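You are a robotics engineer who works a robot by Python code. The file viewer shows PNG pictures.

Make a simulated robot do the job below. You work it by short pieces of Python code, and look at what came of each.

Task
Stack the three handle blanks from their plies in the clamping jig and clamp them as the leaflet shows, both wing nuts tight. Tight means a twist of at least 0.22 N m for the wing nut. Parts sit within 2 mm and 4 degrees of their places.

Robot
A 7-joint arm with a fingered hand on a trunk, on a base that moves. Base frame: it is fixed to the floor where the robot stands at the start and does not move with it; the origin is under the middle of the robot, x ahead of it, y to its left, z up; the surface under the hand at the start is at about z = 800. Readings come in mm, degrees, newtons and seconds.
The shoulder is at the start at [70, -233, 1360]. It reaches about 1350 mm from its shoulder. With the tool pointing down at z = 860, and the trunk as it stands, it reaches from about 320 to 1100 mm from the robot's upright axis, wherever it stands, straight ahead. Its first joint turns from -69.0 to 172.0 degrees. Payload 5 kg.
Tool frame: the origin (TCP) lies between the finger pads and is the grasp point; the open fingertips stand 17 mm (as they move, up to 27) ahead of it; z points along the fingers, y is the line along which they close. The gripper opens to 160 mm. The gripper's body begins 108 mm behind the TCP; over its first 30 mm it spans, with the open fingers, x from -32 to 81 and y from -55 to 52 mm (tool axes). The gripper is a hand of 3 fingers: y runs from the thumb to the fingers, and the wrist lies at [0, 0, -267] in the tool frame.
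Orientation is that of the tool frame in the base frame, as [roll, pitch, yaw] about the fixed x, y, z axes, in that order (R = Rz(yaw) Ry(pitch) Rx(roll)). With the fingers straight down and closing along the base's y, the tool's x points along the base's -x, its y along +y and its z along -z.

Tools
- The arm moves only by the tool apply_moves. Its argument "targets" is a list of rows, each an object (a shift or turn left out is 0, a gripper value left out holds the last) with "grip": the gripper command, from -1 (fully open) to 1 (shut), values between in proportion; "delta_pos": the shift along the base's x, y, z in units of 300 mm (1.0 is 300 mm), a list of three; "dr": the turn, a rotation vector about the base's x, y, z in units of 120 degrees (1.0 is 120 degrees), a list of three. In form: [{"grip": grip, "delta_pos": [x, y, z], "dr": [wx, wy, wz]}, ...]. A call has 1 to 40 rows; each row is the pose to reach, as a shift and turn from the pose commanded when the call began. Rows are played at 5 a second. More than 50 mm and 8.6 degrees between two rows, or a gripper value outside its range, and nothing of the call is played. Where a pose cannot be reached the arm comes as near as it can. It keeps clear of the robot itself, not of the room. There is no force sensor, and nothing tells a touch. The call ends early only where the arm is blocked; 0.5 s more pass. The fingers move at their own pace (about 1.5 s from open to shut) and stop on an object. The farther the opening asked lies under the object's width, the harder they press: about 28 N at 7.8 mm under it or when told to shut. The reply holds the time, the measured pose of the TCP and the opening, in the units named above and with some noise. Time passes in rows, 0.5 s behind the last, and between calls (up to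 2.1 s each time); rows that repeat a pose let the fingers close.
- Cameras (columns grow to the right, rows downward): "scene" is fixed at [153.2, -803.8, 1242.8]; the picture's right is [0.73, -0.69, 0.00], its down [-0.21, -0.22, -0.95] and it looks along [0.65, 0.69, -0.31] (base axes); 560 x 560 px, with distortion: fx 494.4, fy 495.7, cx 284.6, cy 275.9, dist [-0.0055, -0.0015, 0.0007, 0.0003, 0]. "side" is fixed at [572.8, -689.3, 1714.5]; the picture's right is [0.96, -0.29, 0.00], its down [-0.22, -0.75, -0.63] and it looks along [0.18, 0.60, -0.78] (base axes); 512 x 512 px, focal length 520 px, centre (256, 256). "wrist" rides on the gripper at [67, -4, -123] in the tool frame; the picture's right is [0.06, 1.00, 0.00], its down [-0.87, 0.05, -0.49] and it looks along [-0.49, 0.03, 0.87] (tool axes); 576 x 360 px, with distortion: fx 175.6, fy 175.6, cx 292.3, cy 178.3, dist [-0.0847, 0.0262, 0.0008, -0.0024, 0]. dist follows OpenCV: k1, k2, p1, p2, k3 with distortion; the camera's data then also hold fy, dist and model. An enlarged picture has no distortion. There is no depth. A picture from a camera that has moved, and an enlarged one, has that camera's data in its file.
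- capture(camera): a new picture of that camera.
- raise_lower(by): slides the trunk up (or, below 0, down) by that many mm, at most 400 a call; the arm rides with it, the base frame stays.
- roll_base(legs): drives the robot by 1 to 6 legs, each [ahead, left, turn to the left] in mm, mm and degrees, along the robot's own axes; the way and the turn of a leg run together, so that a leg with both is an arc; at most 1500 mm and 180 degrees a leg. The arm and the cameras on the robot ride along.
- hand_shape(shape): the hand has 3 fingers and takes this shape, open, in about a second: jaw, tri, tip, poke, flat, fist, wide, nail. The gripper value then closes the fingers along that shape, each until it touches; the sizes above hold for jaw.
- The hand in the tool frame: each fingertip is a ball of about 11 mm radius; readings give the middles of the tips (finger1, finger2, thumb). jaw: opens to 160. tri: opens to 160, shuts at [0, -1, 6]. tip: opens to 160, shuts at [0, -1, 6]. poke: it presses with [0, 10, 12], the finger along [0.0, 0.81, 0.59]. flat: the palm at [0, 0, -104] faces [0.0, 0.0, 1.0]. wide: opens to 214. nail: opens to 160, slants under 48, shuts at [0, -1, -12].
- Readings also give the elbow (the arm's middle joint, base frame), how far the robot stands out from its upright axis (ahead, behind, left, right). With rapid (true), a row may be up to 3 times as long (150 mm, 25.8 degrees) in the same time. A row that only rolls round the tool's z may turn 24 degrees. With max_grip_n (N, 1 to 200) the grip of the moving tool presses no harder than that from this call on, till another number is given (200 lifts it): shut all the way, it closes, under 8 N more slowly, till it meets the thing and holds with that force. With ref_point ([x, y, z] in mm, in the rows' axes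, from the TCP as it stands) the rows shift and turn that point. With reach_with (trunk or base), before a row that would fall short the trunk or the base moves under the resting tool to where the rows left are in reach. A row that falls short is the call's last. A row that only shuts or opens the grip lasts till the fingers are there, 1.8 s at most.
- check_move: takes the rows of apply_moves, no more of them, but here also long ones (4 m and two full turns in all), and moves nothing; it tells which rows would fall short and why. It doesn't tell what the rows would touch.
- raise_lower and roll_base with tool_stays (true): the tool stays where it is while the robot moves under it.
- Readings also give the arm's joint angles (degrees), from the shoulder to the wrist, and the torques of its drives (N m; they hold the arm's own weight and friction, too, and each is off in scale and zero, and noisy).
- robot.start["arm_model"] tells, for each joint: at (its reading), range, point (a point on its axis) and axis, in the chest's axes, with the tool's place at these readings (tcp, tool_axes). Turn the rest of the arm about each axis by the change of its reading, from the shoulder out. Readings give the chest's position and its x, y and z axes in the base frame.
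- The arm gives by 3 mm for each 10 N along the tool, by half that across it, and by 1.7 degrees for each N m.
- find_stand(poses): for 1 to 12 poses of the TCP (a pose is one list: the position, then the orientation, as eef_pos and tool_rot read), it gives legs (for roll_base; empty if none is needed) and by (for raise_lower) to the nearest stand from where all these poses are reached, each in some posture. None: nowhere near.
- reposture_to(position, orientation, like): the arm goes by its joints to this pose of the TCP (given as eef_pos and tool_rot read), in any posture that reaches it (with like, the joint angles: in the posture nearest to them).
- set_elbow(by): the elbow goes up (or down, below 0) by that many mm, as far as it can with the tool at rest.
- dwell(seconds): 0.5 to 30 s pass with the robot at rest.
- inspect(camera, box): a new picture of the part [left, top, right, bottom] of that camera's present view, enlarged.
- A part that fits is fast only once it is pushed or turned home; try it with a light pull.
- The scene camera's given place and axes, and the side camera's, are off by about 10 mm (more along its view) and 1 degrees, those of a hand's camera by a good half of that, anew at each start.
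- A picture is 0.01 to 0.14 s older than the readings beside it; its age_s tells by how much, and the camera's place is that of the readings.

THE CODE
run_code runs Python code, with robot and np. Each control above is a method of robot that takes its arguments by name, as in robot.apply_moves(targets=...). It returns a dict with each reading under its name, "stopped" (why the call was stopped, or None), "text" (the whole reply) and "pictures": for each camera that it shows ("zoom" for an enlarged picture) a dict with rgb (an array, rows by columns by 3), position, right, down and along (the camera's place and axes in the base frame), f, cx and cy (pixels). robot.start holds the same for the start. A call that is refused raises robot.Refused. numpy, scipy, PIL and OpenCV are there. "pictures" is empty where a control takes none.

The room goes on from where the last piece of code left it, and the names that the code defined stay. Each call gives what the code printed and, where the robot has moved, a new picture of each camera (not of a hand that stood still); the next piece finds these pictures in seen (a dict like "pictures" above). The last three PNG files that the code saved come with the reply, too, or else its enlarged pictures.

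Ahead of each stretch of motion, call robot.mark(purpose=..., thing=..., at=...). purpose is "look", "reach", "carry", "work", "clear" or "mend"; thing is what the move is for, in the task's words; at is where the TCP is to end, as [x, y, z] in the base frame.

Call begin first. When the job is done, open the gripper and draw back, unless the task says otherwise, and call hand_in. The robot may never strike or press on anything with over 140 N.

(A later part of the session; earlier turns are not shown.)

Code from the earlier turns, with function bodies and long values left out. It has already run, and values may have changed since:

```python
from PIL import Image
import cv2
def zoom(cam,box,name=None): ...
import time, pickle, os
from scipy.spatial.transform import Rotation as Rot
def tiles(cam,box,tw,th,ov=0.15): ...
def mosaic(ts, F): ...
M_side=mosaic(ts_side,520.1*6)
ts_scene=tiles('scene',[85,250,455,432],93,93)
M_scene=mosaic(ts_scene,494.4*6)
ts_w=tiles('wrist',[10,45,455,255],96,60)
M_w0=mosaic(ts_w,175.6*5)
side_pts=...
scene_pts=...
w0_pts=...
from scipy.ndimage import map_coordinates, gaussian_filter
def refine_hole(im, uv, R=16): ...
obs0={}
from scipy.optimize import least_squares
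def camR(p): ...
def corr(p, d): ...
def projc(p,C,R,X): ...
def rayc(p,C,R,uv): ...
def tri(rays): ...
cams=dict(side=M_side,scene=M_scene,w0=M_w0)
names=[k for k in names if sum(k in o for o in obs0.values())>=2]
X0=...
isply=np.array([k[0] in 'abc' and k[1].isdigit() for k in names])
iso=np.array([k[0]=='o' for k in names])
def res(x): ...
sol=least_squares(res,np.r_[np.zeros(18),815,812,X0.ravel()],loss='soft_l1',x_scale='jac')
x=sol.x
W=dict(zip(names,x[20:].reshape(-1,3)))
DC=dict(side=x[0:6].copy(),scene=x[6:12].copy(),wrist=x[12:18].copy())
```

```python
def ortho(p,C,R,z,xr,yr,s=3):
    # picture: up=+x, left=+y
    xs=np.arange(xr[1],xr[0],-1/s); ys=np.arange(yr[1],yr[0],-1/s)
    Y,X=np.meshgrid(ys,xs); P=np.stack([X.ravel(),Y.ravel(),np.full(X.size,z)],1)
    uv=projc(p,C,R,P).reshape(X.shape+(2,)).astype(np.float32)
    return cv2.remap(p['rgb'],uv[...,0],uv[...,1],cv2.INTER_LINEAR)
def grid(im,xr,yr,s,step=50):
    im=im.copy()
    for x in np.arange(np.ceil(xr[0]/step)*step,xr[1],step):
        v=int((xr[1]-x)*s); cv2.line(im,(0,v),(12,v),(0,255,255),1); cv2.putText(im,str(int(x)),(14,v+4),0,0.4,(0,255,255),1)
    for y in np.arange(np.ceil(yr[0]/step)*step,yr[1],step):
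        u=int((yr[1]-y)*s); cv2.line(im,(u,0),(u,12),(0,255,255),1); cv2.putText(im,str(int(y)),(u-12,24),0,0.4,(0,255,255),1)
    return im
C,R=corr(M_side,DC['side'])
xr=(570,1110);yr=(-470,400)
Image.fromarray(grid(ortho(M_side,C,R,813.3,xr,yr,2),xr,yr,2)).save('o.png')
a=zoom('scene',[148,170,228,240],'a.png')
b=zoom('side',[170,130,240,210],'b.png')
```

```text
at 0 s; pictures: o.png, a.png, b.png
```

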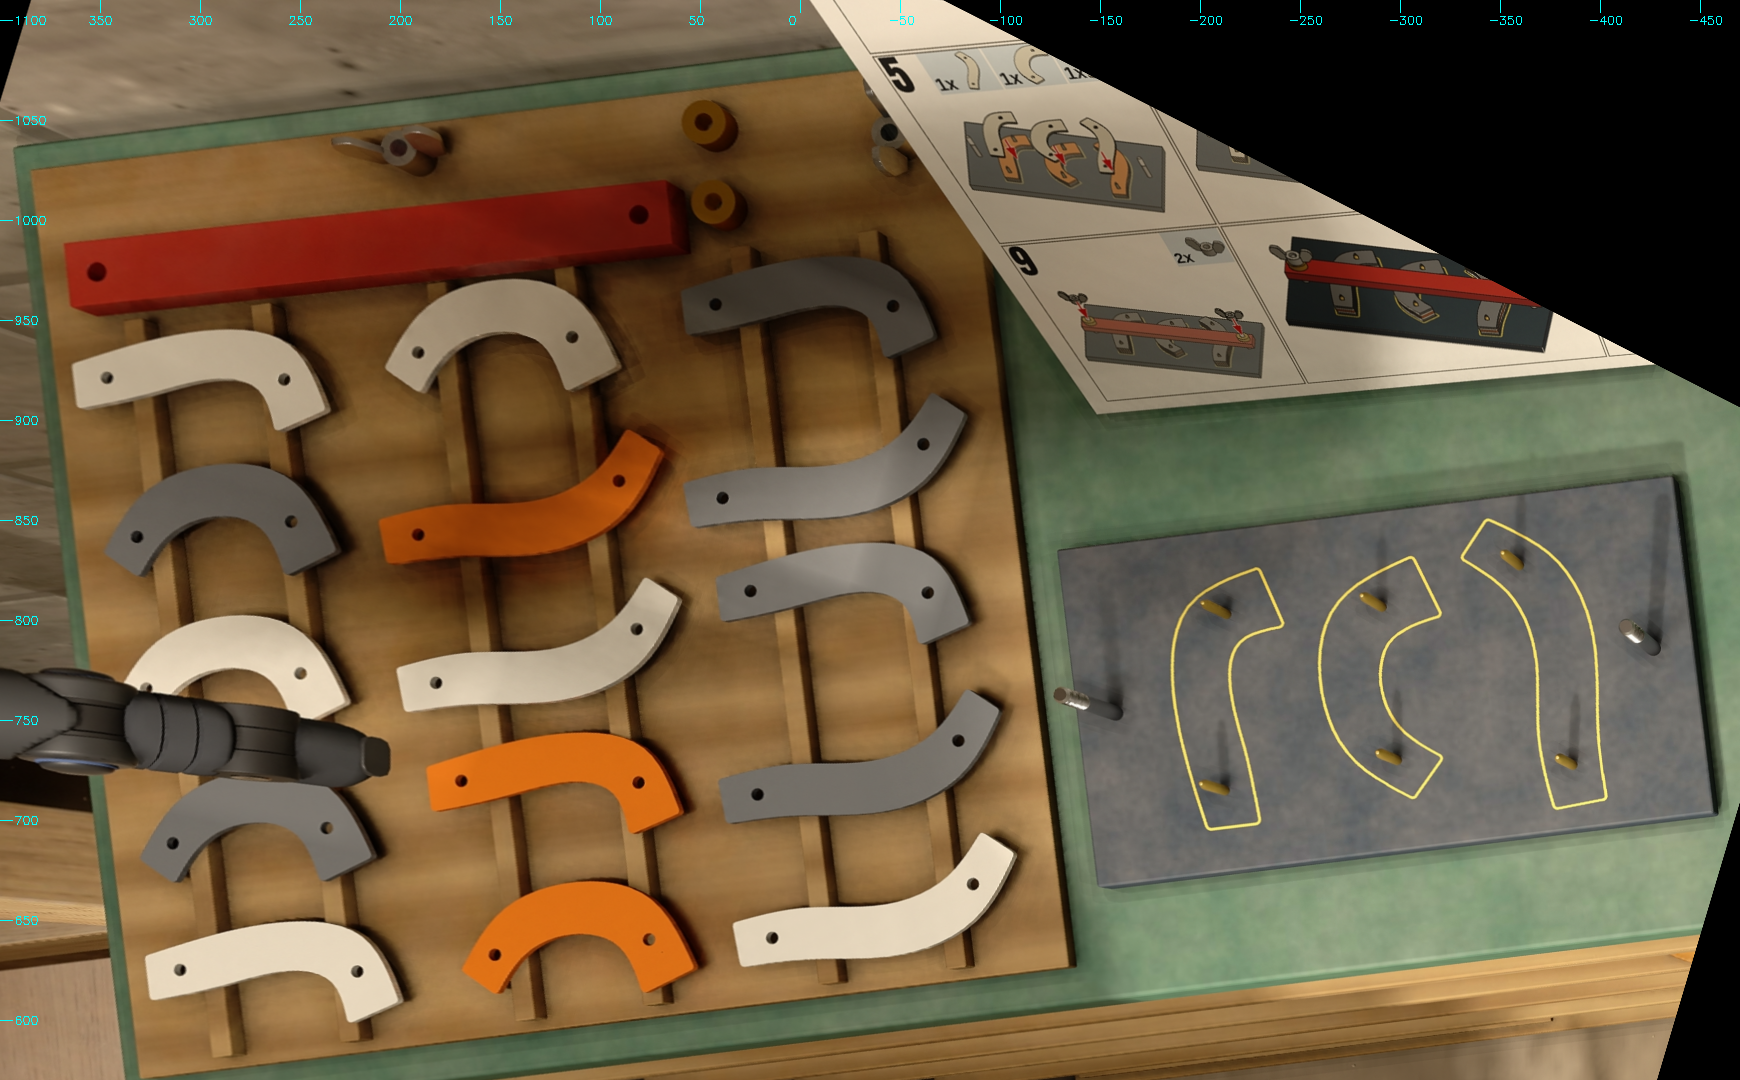

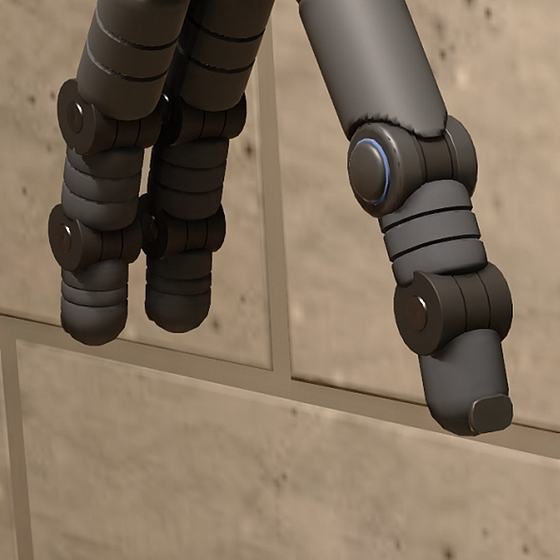

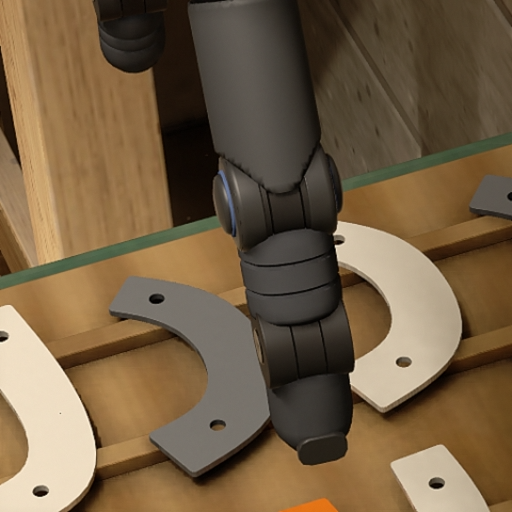

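```python
def crop(M,box,k=3):
    l,t,r,b=box
    return cv2.resize(M['rgb'][t:b,l:r],None,fx=k,fy=k,interpolation=cv2.INTER_CUBIC)
Image.fromarray(crop(M_scene,(580,440,1060,710),3)).save('a.png')
Image.fromarray(crop(M_scene,(1070,80,1600,310),3)).save('b.png')
Image.fromarray(np.hstack([crop(M_scene,(1670,680,2020,900),4)])).save('c.png')
def T(**kw):
    rays=[]
    for c,uv in kw.items():
        M=cams[c];C,R=corr(M,DC['wrist' if c[0]=='w' else c]);rays.append((C,rayc(M,C,R,uv)))
    return tri(rays).round(1)
print('tray corner',T(side=(455,1187),scene=(873,679),w0=(909,178)))
print('tray corner',T(side=(76,311),scene=(75,315),w0=(2276,89)))
print('table corner',T(side=(29,313),scene=(15,337),w0=(2327,26)))
print('rail',T(side=(412,1045),scene=(765,596),w0=(1058,183)),T(side=(420,1063),scene=(783,606),w0=(1032,185)))
print('jig',T(side=(583,1195),scene=(1007,638),w0=(877,297)),T(side=(989,2082),scene=(1885,1012),w0=(83,348)))
```

```text
tray corner [ 628.4 -126.7  800.8]
tray corner [571.6 342.6 801.8]
table corner [552.  357.7 792.7]
rail [626.6 -70.9 809. ] [627.6 -79.7 808.9]
jig [ 668.2 -145.3  807.3] [ 705.4 -454.1  807.6]
at 0 s; pictures: a.png, b.png, c.png
```

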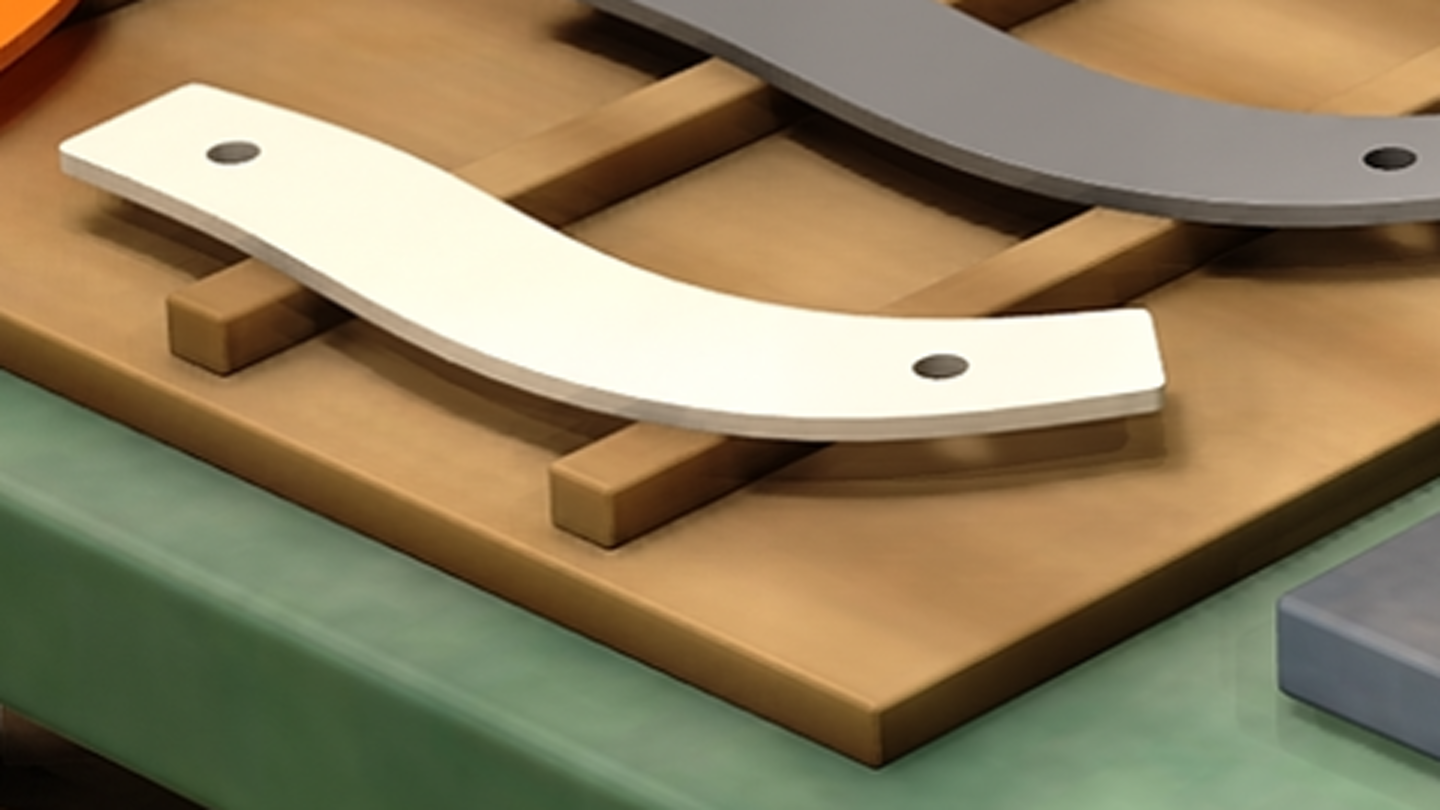

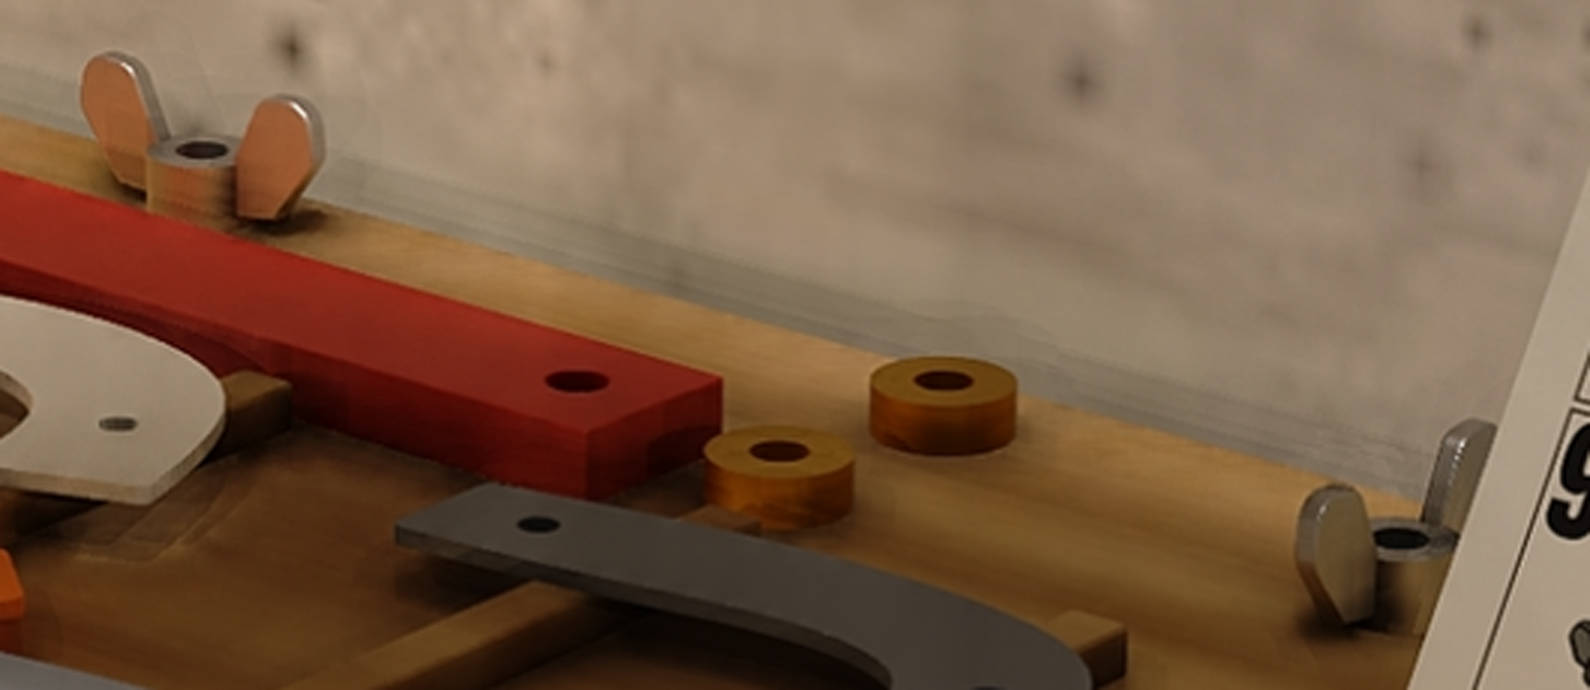

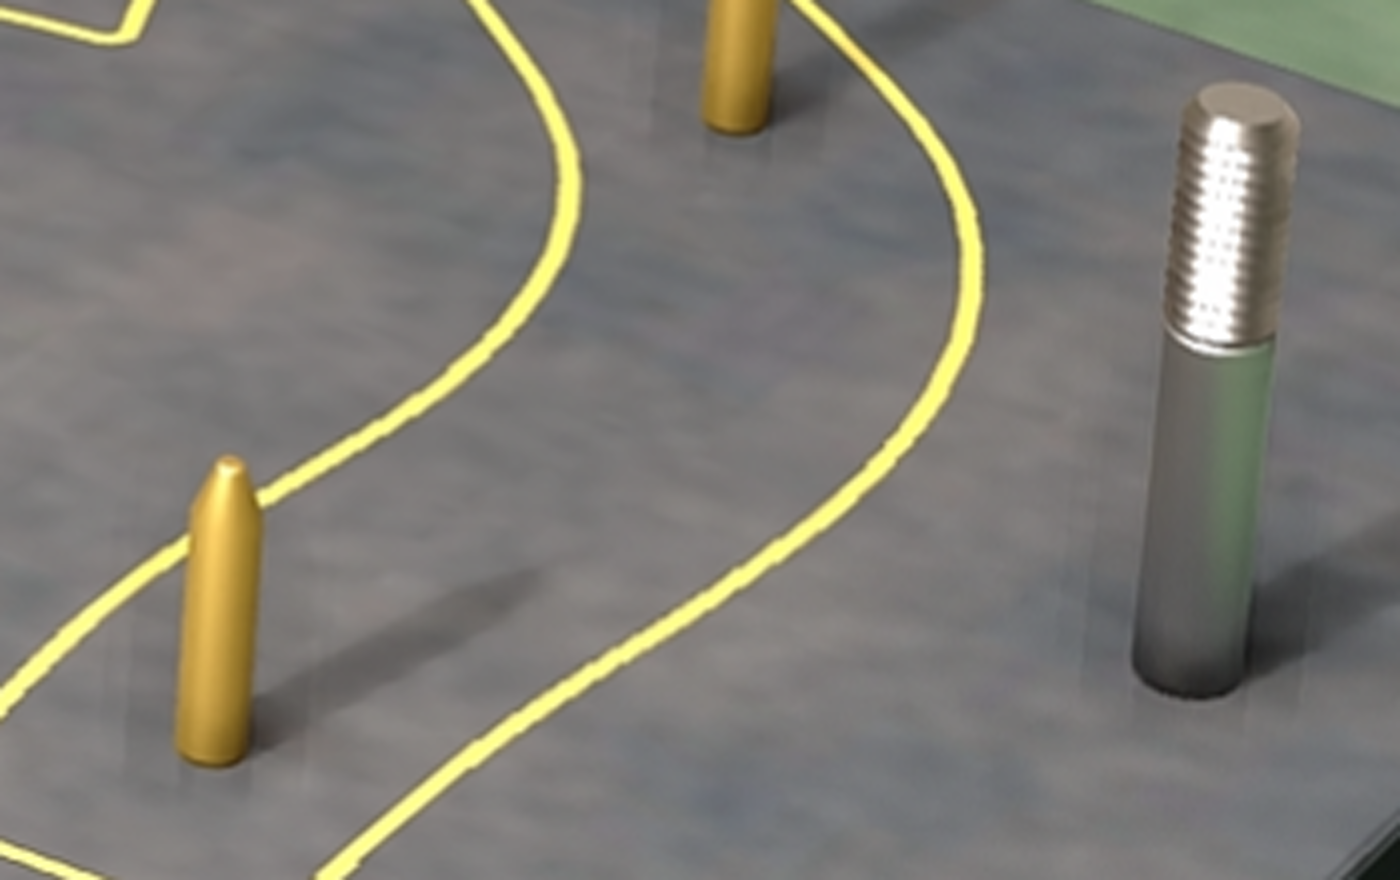

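```python
def Rdown(yaw): return Rot.from_euler('xyz',[180,0,yaw],degrees=True)
def eul(R): return R.as_euler('xyz',degrees=True)
cur=dict(p=np.array(robot.start['eef_pos']),R=Rot.from_euler('xyz',robot.start['tool_rot'],degrees=True))
def row(p,R,g=None,base=None):
    b=base or cur
    d={'delta_pos':list(map(float,(np.array(p)-b['p'])/300)),'dr':list(map(float,np.degrees((R*b['R'].inv()).as_rotvec())/120))}
    if g is not None: d['grip']=float(g)
    return d
for nm,seq in dict(
  opt1=[((820,-20,900),96),((820,-20,810),96),((820,-20,900),96),((760,-205,900),186),((760,-205,820),186),((640,270,900),96),((640,270,810),96),((930,300,810),96),((780,-385,850),186)],
  opt2=[((820,-20,900),-84),((820,-20,810),-84),((820,-20,900),-84),((760,-205,900),6),((760,-205,820),6),((640,270,900),-84),((640,270,810),-84),((930,300,810),-84),((780,-385,850),6)],
  small=[((988,215,900),96),((988,215,810),96),((1050,50,810),96),((1036,201,815),96),((1044,-44,815),186)]).items():
    r=robot.check_move(targets=[row(p,Rdown(y)) for p,y in seq]); print(nm,r['text'])
P=lambda p,y:list(p)+[180,0,y]
print(robot.find_stand(poses=[P((640,270,810),96),P((930,300,810),96),P((988,215,810),96),P((1050,50,810),96),P((1036,201,815),96),P((1044,-44,815),186),P((780,-385,820),186),P((650,-40,810),96)])['text'])
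```

```text
opt1 would fall short: row 6, 8 (row 6: joint 5, 7 at its end (1 is at the shoulder); short by 12.0 mm and 3.0 degrees; another posture of the arm reaches the last pose; with reach_with the robot looks for a place from which the rows are in reach)
fingertips at the last pose, as now bent (base frame): [[754.0, -296.0, 844.0], [784.0, -293.0, 844.0], [788.0, -476.0, 847.0]]
opt2 would fall short: row 4, 5, 6, 8, 9 (row 4: joint 5, 7 at its end (1 is at the shoulder); short by 45.0 mm and 63.0 degrees; another posture of the arm reaches the last pose; with reach_with the robot looks for a place from which the rows are in reach)
fingertips at the last pose, as now bent (base frame): [[803.0, -472.0, 844.0], [773.0, -475.0, 844.0], [769.0, -293.0, 847.0]]
small would fall short: row 1, 2, 3, 4, 5 (row 1: joint 2, 3 at its end (1 is at the shoulder); short by 9.0 mm and 2.0 degrees; another posture of the arm reaches the last pose; with reach_with the robot looks for a place from which the rows are in reach)
fingertips at the last pose, as now bent (base frame): [[1018.0, 45.0, 809.0], [1048.0, 48.0, 809.0], [1052.0, -135.0, 812.0]]
legs: [[150.0, 150.0, 0.0], [0.0, 0.0, 15.0]]
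by: 0.0
at 0 s; pictures: scene, wrist, side
```

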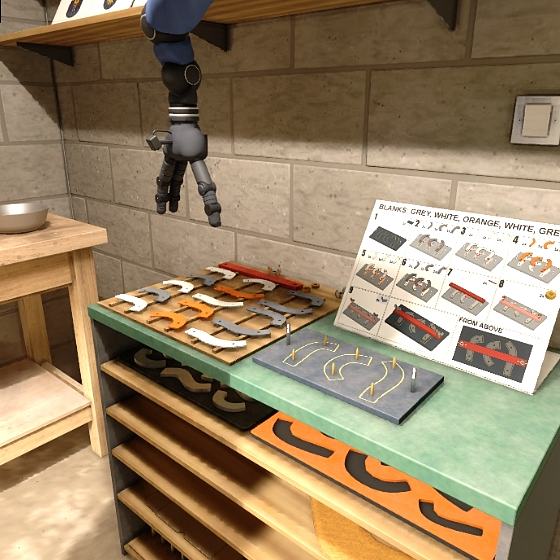

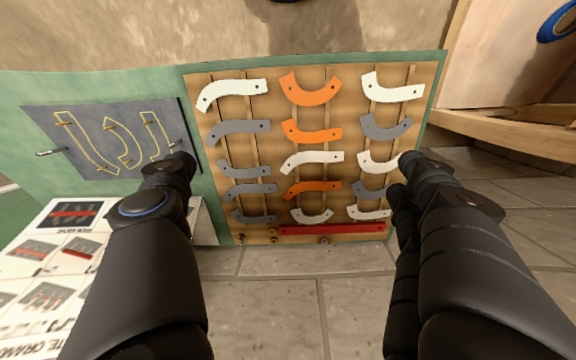

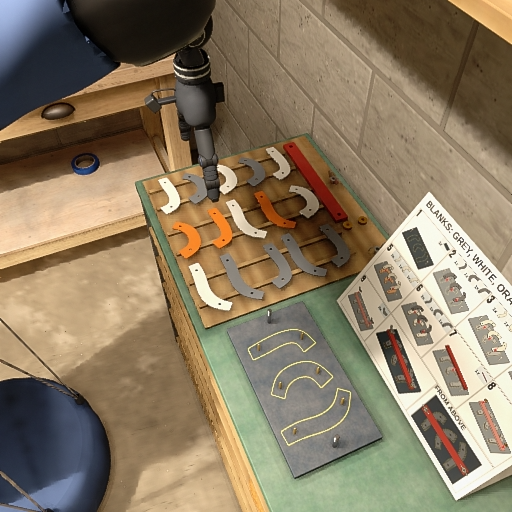

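```python
am=robot.start['arm_model']
q0=np.array(am['at']);QR=np.array(am['range']);AP=np.array(am['point']);AA=np.array(am['axis']);AA=AA/np.linalg.norm(AA,axis=1)[:,None]
TA=np.array(am['tool_axes']).T; U,_,Vt=np.linalg.svd(TA);TA=U@Vt
def rod(a,t):
    K=np.array([[0,-a[2],a[1]],[a[2],0,-a[0]],[-a[1],a[0],0]]);return np.eye(3)+np.sin(t)*K+(1-np.cos(t))*K@K
def fk(q):
    R=np.eye(3);t=np.zeros(3);pts=[];axs=[]
    for i in range(7):
        pts.append(R@AP[i]+t);axs.append(R@AA[i])
        Ri=rod(AA[i],np.radians(q[i]-q0[i])); ti=AP[i]-Ri@AP[i]
        t=R@ti+t;R=R@Ri
    return R@np.array(am['tcp'])+t,R@TA,np.array(pts),np.array(axs)
mid=QR.mean(1);half=(QR[:,1]-QR[:,0])/2
def ik(p,Rm,qs,it=60):
    q=qs.copy()
    for k in range(it):
        P_,R_,pts,axs=fk(q)
        e=np.r_[p-P_,300*Rot.from_matrix(Rm@R_.T).as_rotvec()]
        J=np.vstack([np.cross(axs,P_-pts).T,300*axs.T])*np.pi/180
        Jp=J.T@np.linalg.inv(J@J.T+0.05*np.eye(6))
        g=-((q-mid)/half)**5*6
        dq=Jp@e+(np.eye(7)-Jp@J)@g*(k<it-8)
        dq*=min(1,15/np.abs(dq).max()); q=np.clip(q+dq,QR[:,0],QR[:,1])
    return q,np.linalg.norm(e)
keys=[((830,-20,810),96),((650,-40,810),96),((640,265,810),96),((935,300,810),96),((988,215,810),96),((1050,50,810),96),((1036,201,815),96),((1044,-44,815),186),((760,-205,820),186),((780,-385,820),186),((787,-425,860),186),((755,-155,860),186)]
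def evalst(sx,sy,h,dz,verbose=False):
    Rb=Rot.from_euler('z',h,degrees=True).as_matrix(); c=np.array([sx,sy,0])+Rb@np.array([5,-4,1359.4+dz])
    worst=0;q=q0.copy();out=[]
    for p,y in keys:
        q,e=ik(Rb.T@(np.array(p)-c),Rb.T@Rdown(y).as_matrix(),q0.copy(),40)
        m=np.abs((q-mid)/half).max()+e/20; worst=max(worst,m)
        if verbose: print(p,y,q.round(0),round(e,1),(Rb@fk(q)[2][3]+c).round(0))
    return worst
rs=[]
for sx in(0,100,170):
  for sy in(0,100,200,300):
    for h in(0,15):
      for dz in(0,-150,-300):
        rs.append((round(evalst(sx,sy,h,dz),2),sx,sy,h,dz))
print(sorted(rs)[:25])
evalst(*sorted(rs)[0][1:],True)
```

```text
[(np.float64(0.97), 0, 300, 0, 0), (np.float64(1.0), 0, 200, 0, 0), (np.float64(1.0), 0, 300, 15, 0), (np.float64(1.28), 0, 300, 0, -150), (np.float64(1.68), 0, 300, 0, -300), (np.float64(2.13), 0, 200, 15, 0), (np.float64(2.26), 0, 200, 0, -150), (np.float64(2.41), 100, 300, 0, 0), (np.float64(2.58), 0, 300, 15, -150), (np.float64(2.66), 0, 0, 15, 0), (np.float64(2.69), 0, 200, 0, -300), (np.float64(2.7), 0, 100, 15, 0), (np.float64(2.87), 0, 100, 0, -150), (np.float64(3.56), 100, 200, 0, 0), (np.float64(3.83), 100, 300, 15, 0), (np.float64(3.86), 100, 0, 0, 0), (np.float64(3.87), 0, 200, 15, -150), (np.float64(3.97), 100, 100, 0, 0), (np.float64(4.36), 100, 300, 0, -150), (np.float64(4.42), 0, 100, 0, -300), (np.float64(4.44), 0, 100, 15, -150), (np.float64(4.54), 0, 0, 15, -150), (np.float64(4.7), 170, 300, 0, 0), (np.float64(4.92), 100, 300, 0, -300), (np.float64(5.0), 0, 100, 15, -300)]
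(830, -20, 810) 96 [  86.   40. -108.   84.  -69.   -0.  128.] 0.0 [ 519. -269. 1321.]
(650, -40, 810) 96 [  85.   54. -109.  110.  -70.  -10.  139.] 0.0 [ 426. -368. 1322.]
(640, 265, 810) 96 [  85.   24. -108.  108.  -72.  -10.  167.] 0.0 [ 592. -135. 1307.]
(935, 300, 810) 96 [  84.    7. -107.   55.  -73.    5.  133.] 0.0 [ 626.   32. 1294.]
(988, 215, 810) 96 [  84.    8. -108.   44.  -72.   10.  122.] 0.0 [ 625.   22. 1291.]
(1050, 50, 810) 96 [  83.    6. -127.   21.  -68.   32.  108.] 0.0 [ 624.   41. 1274.]
(1036, 201, 815) 96 [  83.   -2. -121.   22.  -71.   25.  114.] 0.0 [ 623.  114. 1278.]
(1044, -44, 815) 186 [  84.   12. -128.   24.  -66.   32.   15.] 0.0 [ 619.  -22. 1285.]
(760, -205, 820) 186 [  89.   56. -112.   89.  -67.    0.   27.] 0.0 [ 409. -383. 1344.]
(780, -385, 820) 186 [  88.   60. -112.   70.  -67.    7.    6.] 0.0 [ 383. -401. 1338.]
(787, -425, 860) 186 [  92.   60. -114.   66.  -70.   10.    2.] 0.0 [ 382. -402. 1357.]
(755, -155, 860) 186 [  94.   55. -114.   94.  -69.    1.   33.] 0.0 [ 421. -373. 1370.]
at 0 s; pictures: none, as the robot has not moved
```

```python
def evalst(sx,sy,h,dz,verbose=False):
    Rb=Rot.from_euler('z',h,degrees=True).as_matrix(); c=np.array([sx,sy,0])+Rb@np.array([5,-4,1359.4+dz])
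    worst=0;out=[];qs=np.array([86,35,-108,80,-69,0,110.])
    for p,y in keys:
        q,e=ik(Rb.T@(np.array(p)-c),Rb.T@Rdown(y).as_matrix(),qs.copy(),50)
        m=np.abs((q-mid)/half).max()+e/20; worst=max(worst,m)
        if verbose: print(p,y,q.round(0),round(e,1),(Rb@fk(q)[2][3]+c).round(0))
    return worst
rs=[]
for sx in(0,50,100,150):
  for sy in(150,250,350,450):
    for h in(-15,0,15):
      for dz in(0,100):
        rs.append((round(float(evalst(sx,sy,h,dz)),3),sx,sy,h,dz))
print(sorted(rs)[:40])
evalst(*sorted(rs)[0][1:],True)
print();evalst(100,250,0,100,True)
```

```text
[(0.875, 0, 450, 15, 100), (0.883, 50, 450, 0, 100), (0.897, 50, 450, 15, 100), (0.906, 150, 450, -15, 100), (0.907, 100, 450, 0, 100), (0.916, 0, 450, 15, 0), (0.919, 100, 450, 15, 100), (0.928, 0, 350, 15, 100), (0.928, 50, 450, 0, 0), (0.928, 100, 450, -15, 0), (0.93, 100, 350, -15, 100), (0.931, 150, 450, 0, 100), (0.934, 50, 350, 0, 100), (0.941, 150, 450, 15, 100), (0.942, 50, 450, 15, 0), (0.949, 0, 350, 0, 0), (0.955, 150, 450, -15, 0), (0.956, 50, 350, 15, 100), (0.956, 100, 450, 0, 0), (0.96, 150, 350, -15, 100), (0.962, 100, 450, -15, 100), (0.964, 100, 350, 0, 100), (0.965, 100, 250, -15, 100), (0.969, 0, 250, 15, 100), (0.97, 100, 450, 15, 0), (0.971, 50, 250, 0, 100), (0.972, 0, 350, 15, 0), (0.977, 100, 350, -15, 0), (0.98, 50, 350, 0, 0), (0.983, 0, 250, 0, 0), (0.985, 150, 450, 0, 0), (0.986, 100, 350, 15, 100), (0.992, 50, 150, 0, 100), (0.995, 0, 150, 15, 100), (0.995, 150, 350, 0, 100), (0.996, 50, 350, -15, 0), (0.997, 150, 250, -15, 100), (1.0, 150, 450, 15, 0), (1.059, 50, 250, 15, 100), (1.141, 100, 250, 0, 100)]
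(830, -20, 810) 96 [ 67.  67. -95.  80. -64.  -4. 112.] 0.0 [ 485. -181. 1361.]
(650, -40, 810) 96 [ 59.  81. -93. 104. -58. -12. 118.] 0.0 [ 368. -264. 1398.]
(640, 265, 810) 96 [ 66.  58. -97. 113. -69. -22. 150.] 0.0 [ 536. -120. 1322.]
(935, 300, 810) 96 [ 73.  39. -97.  67. -69.  -5. 127.] 0.0 [ 635.   41. 1325.]
(988, 215, 810) 96 [ 73.  39. -97.  56. -68.  -0. 116.] 0.0 [ 634.   37. 1328.]
(1050, 50, 810) 96 [  74.   35. -105.   26.  -67.   15.   95.] 0.0 [ 647.   80. 1318.]
(1036, 201, 815) 96 [ 74.  34. -99.  41. -69.   4. 108.] 0.0 [ 652.   90. 1326.]
(1044, -44, 815) 186 [  75.   36. -122.   20.  -61.   32.    6.] 0.0 [ 643.   67. 1320.]
(760, -205, 820) 186 [ 67.  79. -98.  77. -59.   2.   9.] 0.0 [ 396. -249. 1399.]
(780, -385, 820) 186 [  65.   74. -100.   48.  -59.   17.  -11.] 0.0 [ 430. -226. 1375.]
(787, -425, 860) 186 [  69.   73. -103.   40.  -63.   20.  -18.] 0.0 [ 444. -217. 1383.]
(755, -155, 860) 186 [ 71.  80. -99.  85. -63.  -1.  14.] 0.0 [ 389. -255. 1414.]

(830, -20, 810) 96 [  73.   42. -100.   93.  -69.  -13.  133.] 0.0 [ 589. -334. 1327.]
(650, -40, 810) 96 [  68.   53. -101.  116.  -69.  -24.  143.] 0.0 [ 504. -413. 1319.]
(640, 265, 810) 96 [  71.   20. -106.  110.  -75.  -23.  172.] 2.8 [ 678. -145. 1282.]
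(935, 300, 810) 96 [ 74.   9. -99.  65. -73. -10. 140.] 0.0 [ 705.  -34. 1299.]
(988, 215, 810) 96 [ 74.  12. -99.  59. -72.  -7. 131.] 0.0 [ 703.  -70. 1307.]
(1050, 50, 810) 96 [  75.   19. -100.   49.  -70.   -1.  115.] 0.0 [ 693. -130. 1317.]
(1036, 201, 815) 96 [ 75.   9. -99.  47. -72.  -3. 123.] 0.0 [ 708.  -35. 1310.]
(1044, -44, 815) 186 [  78.   25. -108.   53.  -66.    5.   25.] 0.0 [ 680. -189. 1346.]
(760, -205, 820) 186 [  74.   60. -103.   99.  -64.  -12.   31.] 0.0 [ 468. -452. 1367.]
(780, -385, 820) 186 [  73.   66. -101.   84.  -63.   -4.   12.] 0.0 [ 416. -483. 1379.]
(787, -425, 860) 186 [  77.   68. -103.   82.  -65.   -1.    8.] 0.0 [ 406. -491. 1400.]
(755, -155, 860) 186 [  79.   58. -105.  104.  -67.  -12.   39.] 0.0 [ 489. -442. 1389.]
at 0 s; pictures: none, as the robot has not moved
```

```python
S=robot.start['pictures']
def onz(c,uv,z,p=None):
    p=p or S[c];C,R=corr(p,DC[c]);d=rayc(p,C,R,uv);return (C+d*(z-C[2])/d[2]).round(0)
print('leg',onz('scene',(98,457),0),onz('scene',(107,455),0))
print('floor seen',[onz('side',uv,0) for uv in((0,270),(0,330),(100,250),(140,240),(0,370))])
for z in(120,180,240): print('stretcher',z,onz('scene',(0,462),z),onz('scene',(85,420),z),onz('side',(0,255),z),onz('side',(140,218),z))
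print('top',onz('scene',(106,230),900),onz('scene',(0,250),900))
# wall: plane through table back edge
print('table back',onz('side',(311,133),796))
a=zoom('scene',[0,0,280,280],'a.png'); b=zoom('scene',[0,200,360,560],'b.png'); c=zoom('side',[256,0,512,256],'c.png')
```

```text
leg [682. 812.   0.] [712. 800.   0.]
floor seen [array([-83., 888.,   0.]), array([-79., 585.,   0.]), array([328., 877.,   0.]), array([501., 884.,   0.]), array([-77., 410.,   0.])]
stretcher 120 [375. 859. 120.] [682. 899. 120.] [-38. 856. 120.] [525. 896. 120.]
stretcher 180 [362. 771. 180.] [653. 809. 180.] [-15. 798. 180.] [527. 836. 180.]
stretcher 240 [349. 684. 240.] [624. 720. 240.] [  8. 740. 240.] [528. 777. 240.]
top [751. 662. 900.] [445. 633. 900.]
table back [1055.  411.  796.]
at 0 s; pictures: a.png, b.png, c.png
```

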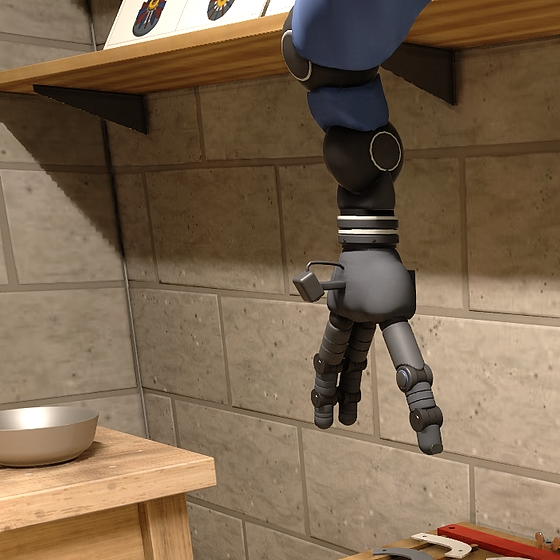

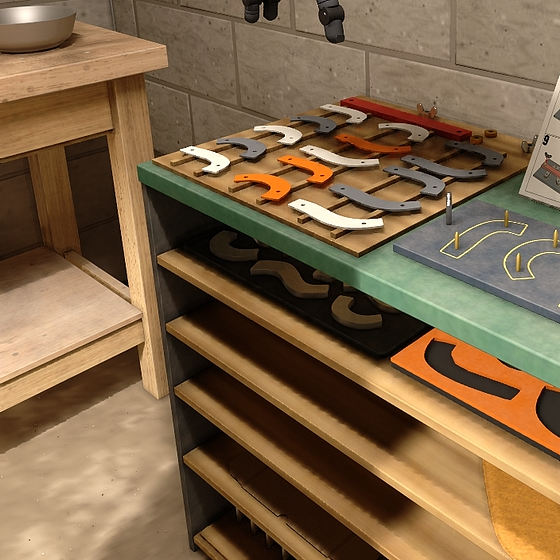

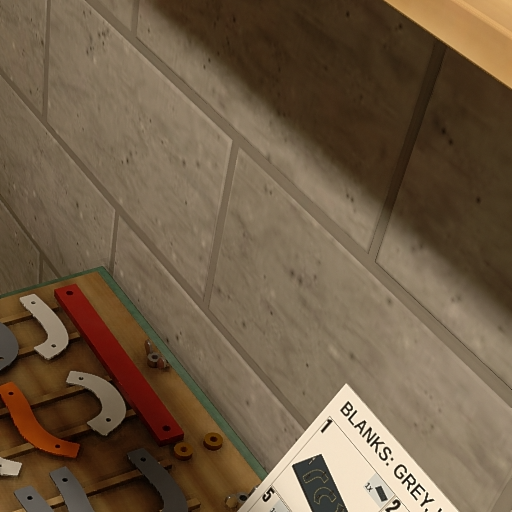

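```python
LOG=[]
def show(r):
    print({k:r[k] for k in('stopped','time','eef_pos','tool_rot','width','fingertips','joint angles','joint torques') if k in r})
robot.mark(purpose='reach',thing='grey ply',at=[689,86,1054])
r=robot.roll_base(legs=[[40,340,0]],tool_stays=True); print(r['text']); LOG.append(r)
r=robot.raise_lower(by=100,tool_stays=True); print(r['text']); LOG.append(r)
```

```text
time: 7.3
eef_pos: [688.8, 94.6, 1054.6]
tool_rot: [179.8, -0.1, -179.3]
width: 160.1
shape: jaw
fingertips: [[14.3, 90.1, 5.2], [-15.3, 90.2, 6.6], [0.7, -91.3, 5.0]]
joint angles: [121.0, 44.2, -124.4, 121.8, -68.8, 12.2, 73.3]
joint torques: [39.28, -9.73, 18.37, -4.88, -0.49, -0.54, 0.08]
elbow: [488.8, -254.6, 1559.2]
trunk travel left (down, up): [-749.0, 191.0]
robot x, y, heading: [32.3, 342.2, 0.7]
stands out: [703.0, 280.0, 280.0, 705.0]
chest position: [42.2, 335.8, 1360.1]
chest axes: [[0.9999, 0.0116, -0.0041], [-0.0116, 0.9999, 0.004], [0.0042, -0.0039, 1.0]]
time: 9.6
eef_pos: [688.7, 94.1, 1054.2]
tool_rot: [179.8, -0.1, -179.3]
width: 160.1
shape: jaw
fingertips: [[14.3, 90.1, 5.2], [-15.3, 90.2, 6.6], [0.7, -91.3, 5.0]]
joint angles: [112.7, 43.1, -127.3, 120.1, -63.7, 3.7, 72.5]
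joint torques: [40.71, -6.82, 18.68, -1.77, -0.49, -0.2, -0.01]
elbow: [521.3, -247.9, 1604.5]
trunk travel left (down, up): [-849.0, 91.0]
robot x, y, heading: [32.2, 342.1, 0.7]
stands out: [708.0, 280.0, 280.0, 699.0]
chest position: [41.6, 333.9, 1459.8]
chest axes: [[0.9999, 0.0117, -0.0043], [-0.0116, 0.9999, 0.0042], [0.0043, -0.0042, 1.0]]
at 10 s; pictures: scene, wrist, side
```

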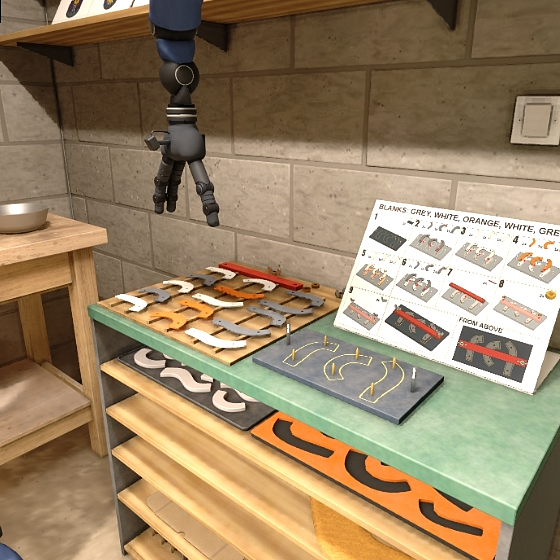

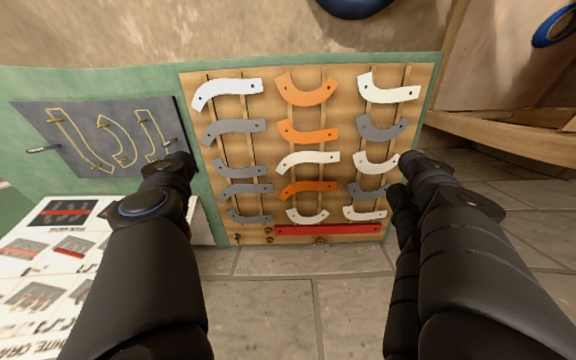

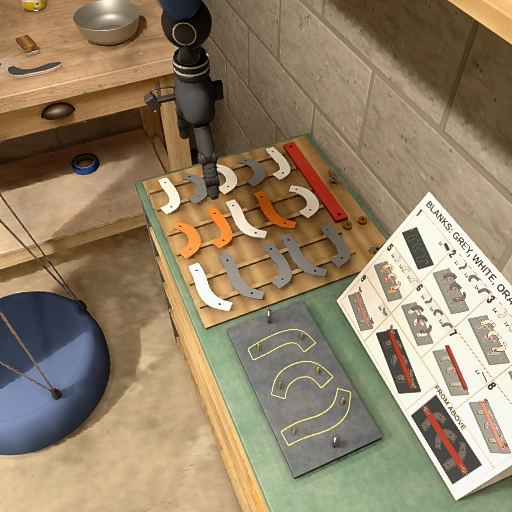

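```python
def plyframe(p,n):
    d=(n-p)[:2]; d=d/np.linalg.norm(d); return (p[:2]+n[:2])/2, np.array([[d[0],-d[1]],[d[1],d[0]]])
def local_img(M,d,z,o,Rm,s=6,hx=90,hy=60):
    C,R=corr(M,d)
    X,Y=np.meshgrid(np.arange(-hx,hx,1/s),np.arange(hy,-hy,-1/s))
    Q=np.stack([X.ravel(),Y.ravel()],1)@Rm.T+o
    uv=projc(M,C,R,np.c_[Q,np.full(len(Q),z)]).reshape(X.shape+(2,)).astype(np.float32)
    return cv2.remap(M['rgb'],uv[...,0],uv[...,1],cv2.INTER_LINEAR)
OUT={};ims=[]
for sh,k in(('S','a1'),('C','b1'),('J','b2')):
    o,Rm=plyframe(W[k+'p'],W[k+'n'])
    im=local_img(M_w0,DC['wrist'],813.3,o,Rm)
    f=im.astype(float)
    m=(f[...,2]>165) if sh=='S' else ((f[...,0]-f[...,1]>80)&(f[...,0]>175))
    m=cv2.morphologyEx(m.astype(np.uint8),cv2.MORPH_OPEN,np.ones((3,3)))
    cs,hi=cv2.findContours(m,cv2.RETR_CCOMP,cv2.CHAIN_APPROX_NONE)
    c=max(cs,key=cv2.contourArea)
    print(sh,'holes dia',[round(2*np.sqrt(cv2.contourArea(h)/np.pi)/6,2) for h,hh in zip(cs,hi[0]) if hh[3]>=0 and cv2.contourArea(h)>200])
    pts=np.c_[c[:,0,0]/6-90,60-c[:,0,1]/6]
    from scipy.ndimage import gaussian_filter1d
    pts=gaussian_filter1d(pts,3,axis=0,mode='wrap')[::3]
    OUT[sh]=pts; mo=cv2.moments(pts.astype(np.float32)); print('com',mo['m10']/mo['m00'],mo['m01']/mo['m00'],'area',mo['m00'])
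    cv2.drawContours(im,[c],-1,(0,255,0),1); ims.append(cv2.resize(im,None,fx=.5,fy=.5,interpolation=cv2.INTER_AREA))
Image.fromarray(np.hstack(ims)).save('a.png')
# rails, from their top face in the side view
C,R=corr(M_side,DC['side'])
xr=(570,1110);yr=(-150,400)
Image.fromarray(grid(ortho(M_w0,*corr(M_w0,DC['wrist']),810,xr,yr,2),xr,yr,2)).save('o.png')
```

```text
S holes dia [np.float64(6.72), np.float64(6.8)]
com 2.3422204461111242 -4.208708422050289 area 3614.6642632001967
C holes dia [np.float64(6.66), np.float64(6.54)]
com 5.451829221454735 7.2535347510475665 area 3286.7696148035125
J holes dia [np.float64(6.51), np.float64(6.56)]
com 4.1224287267065876 3.8344991893560434 area 3311.5801501434453
at 10 s; pictures: a.png, o.png
```

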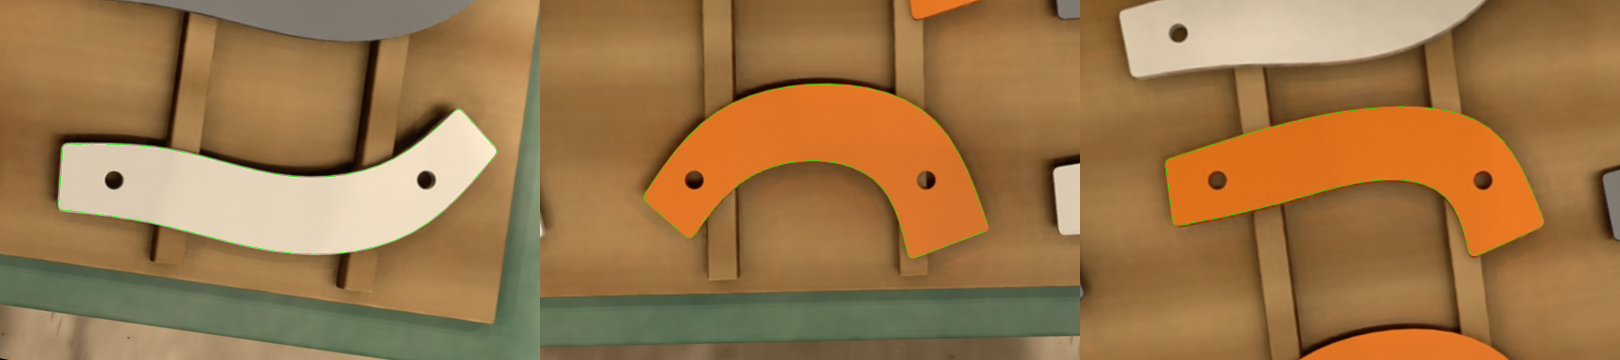

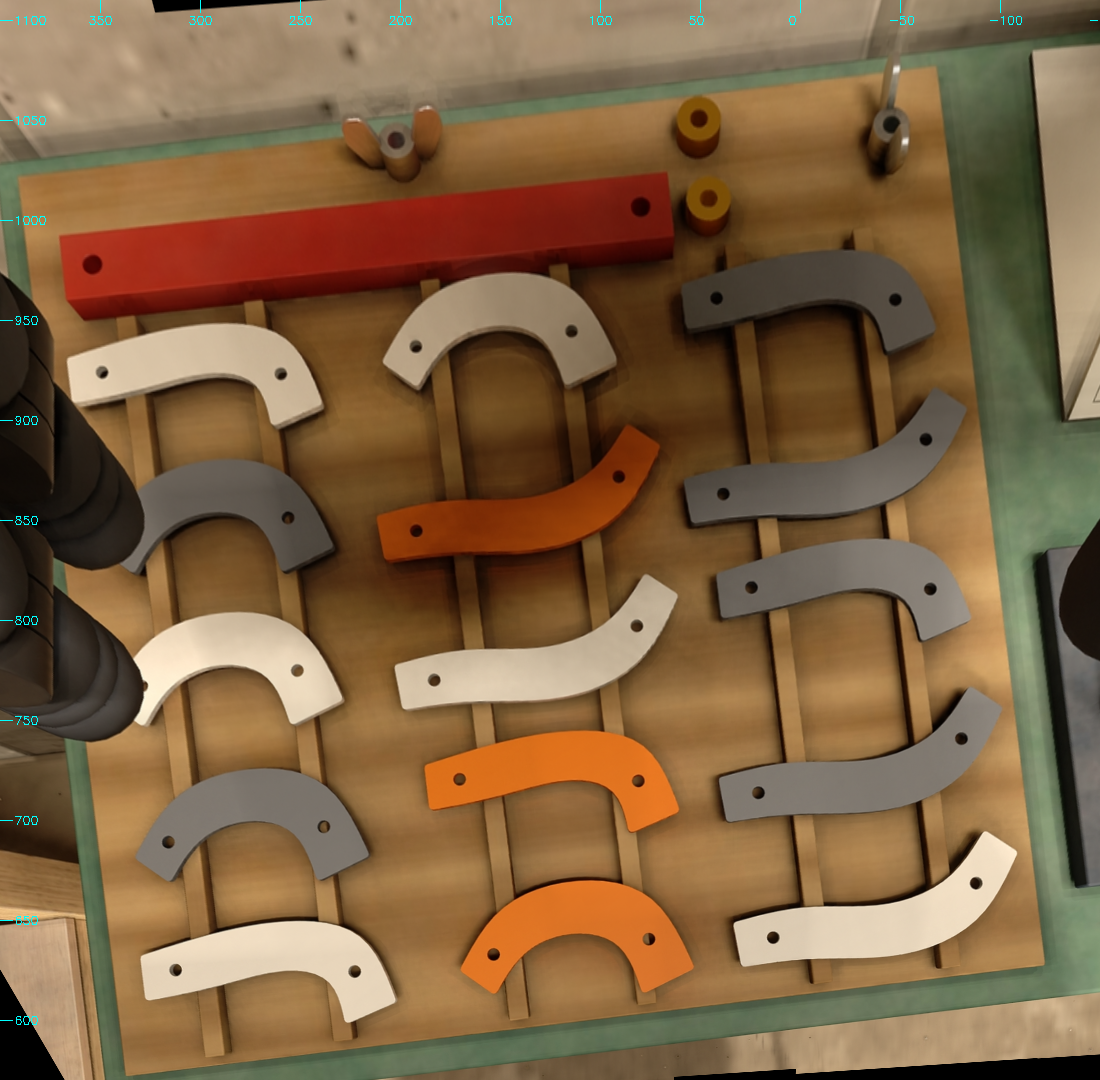

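```python
from scipy.spatial import cKDTree
import matplotlib
matplotlib.use('Agg')
import matplotlib.pyplot as plt
```

```text
Traceback (most recent call last):
  File "code17", line 3, in <module>
    import matplotlib
ModuleNotFoundError: No module named 'matplotlib'
at 10 s; pictures: none, as the robot has not moved
```

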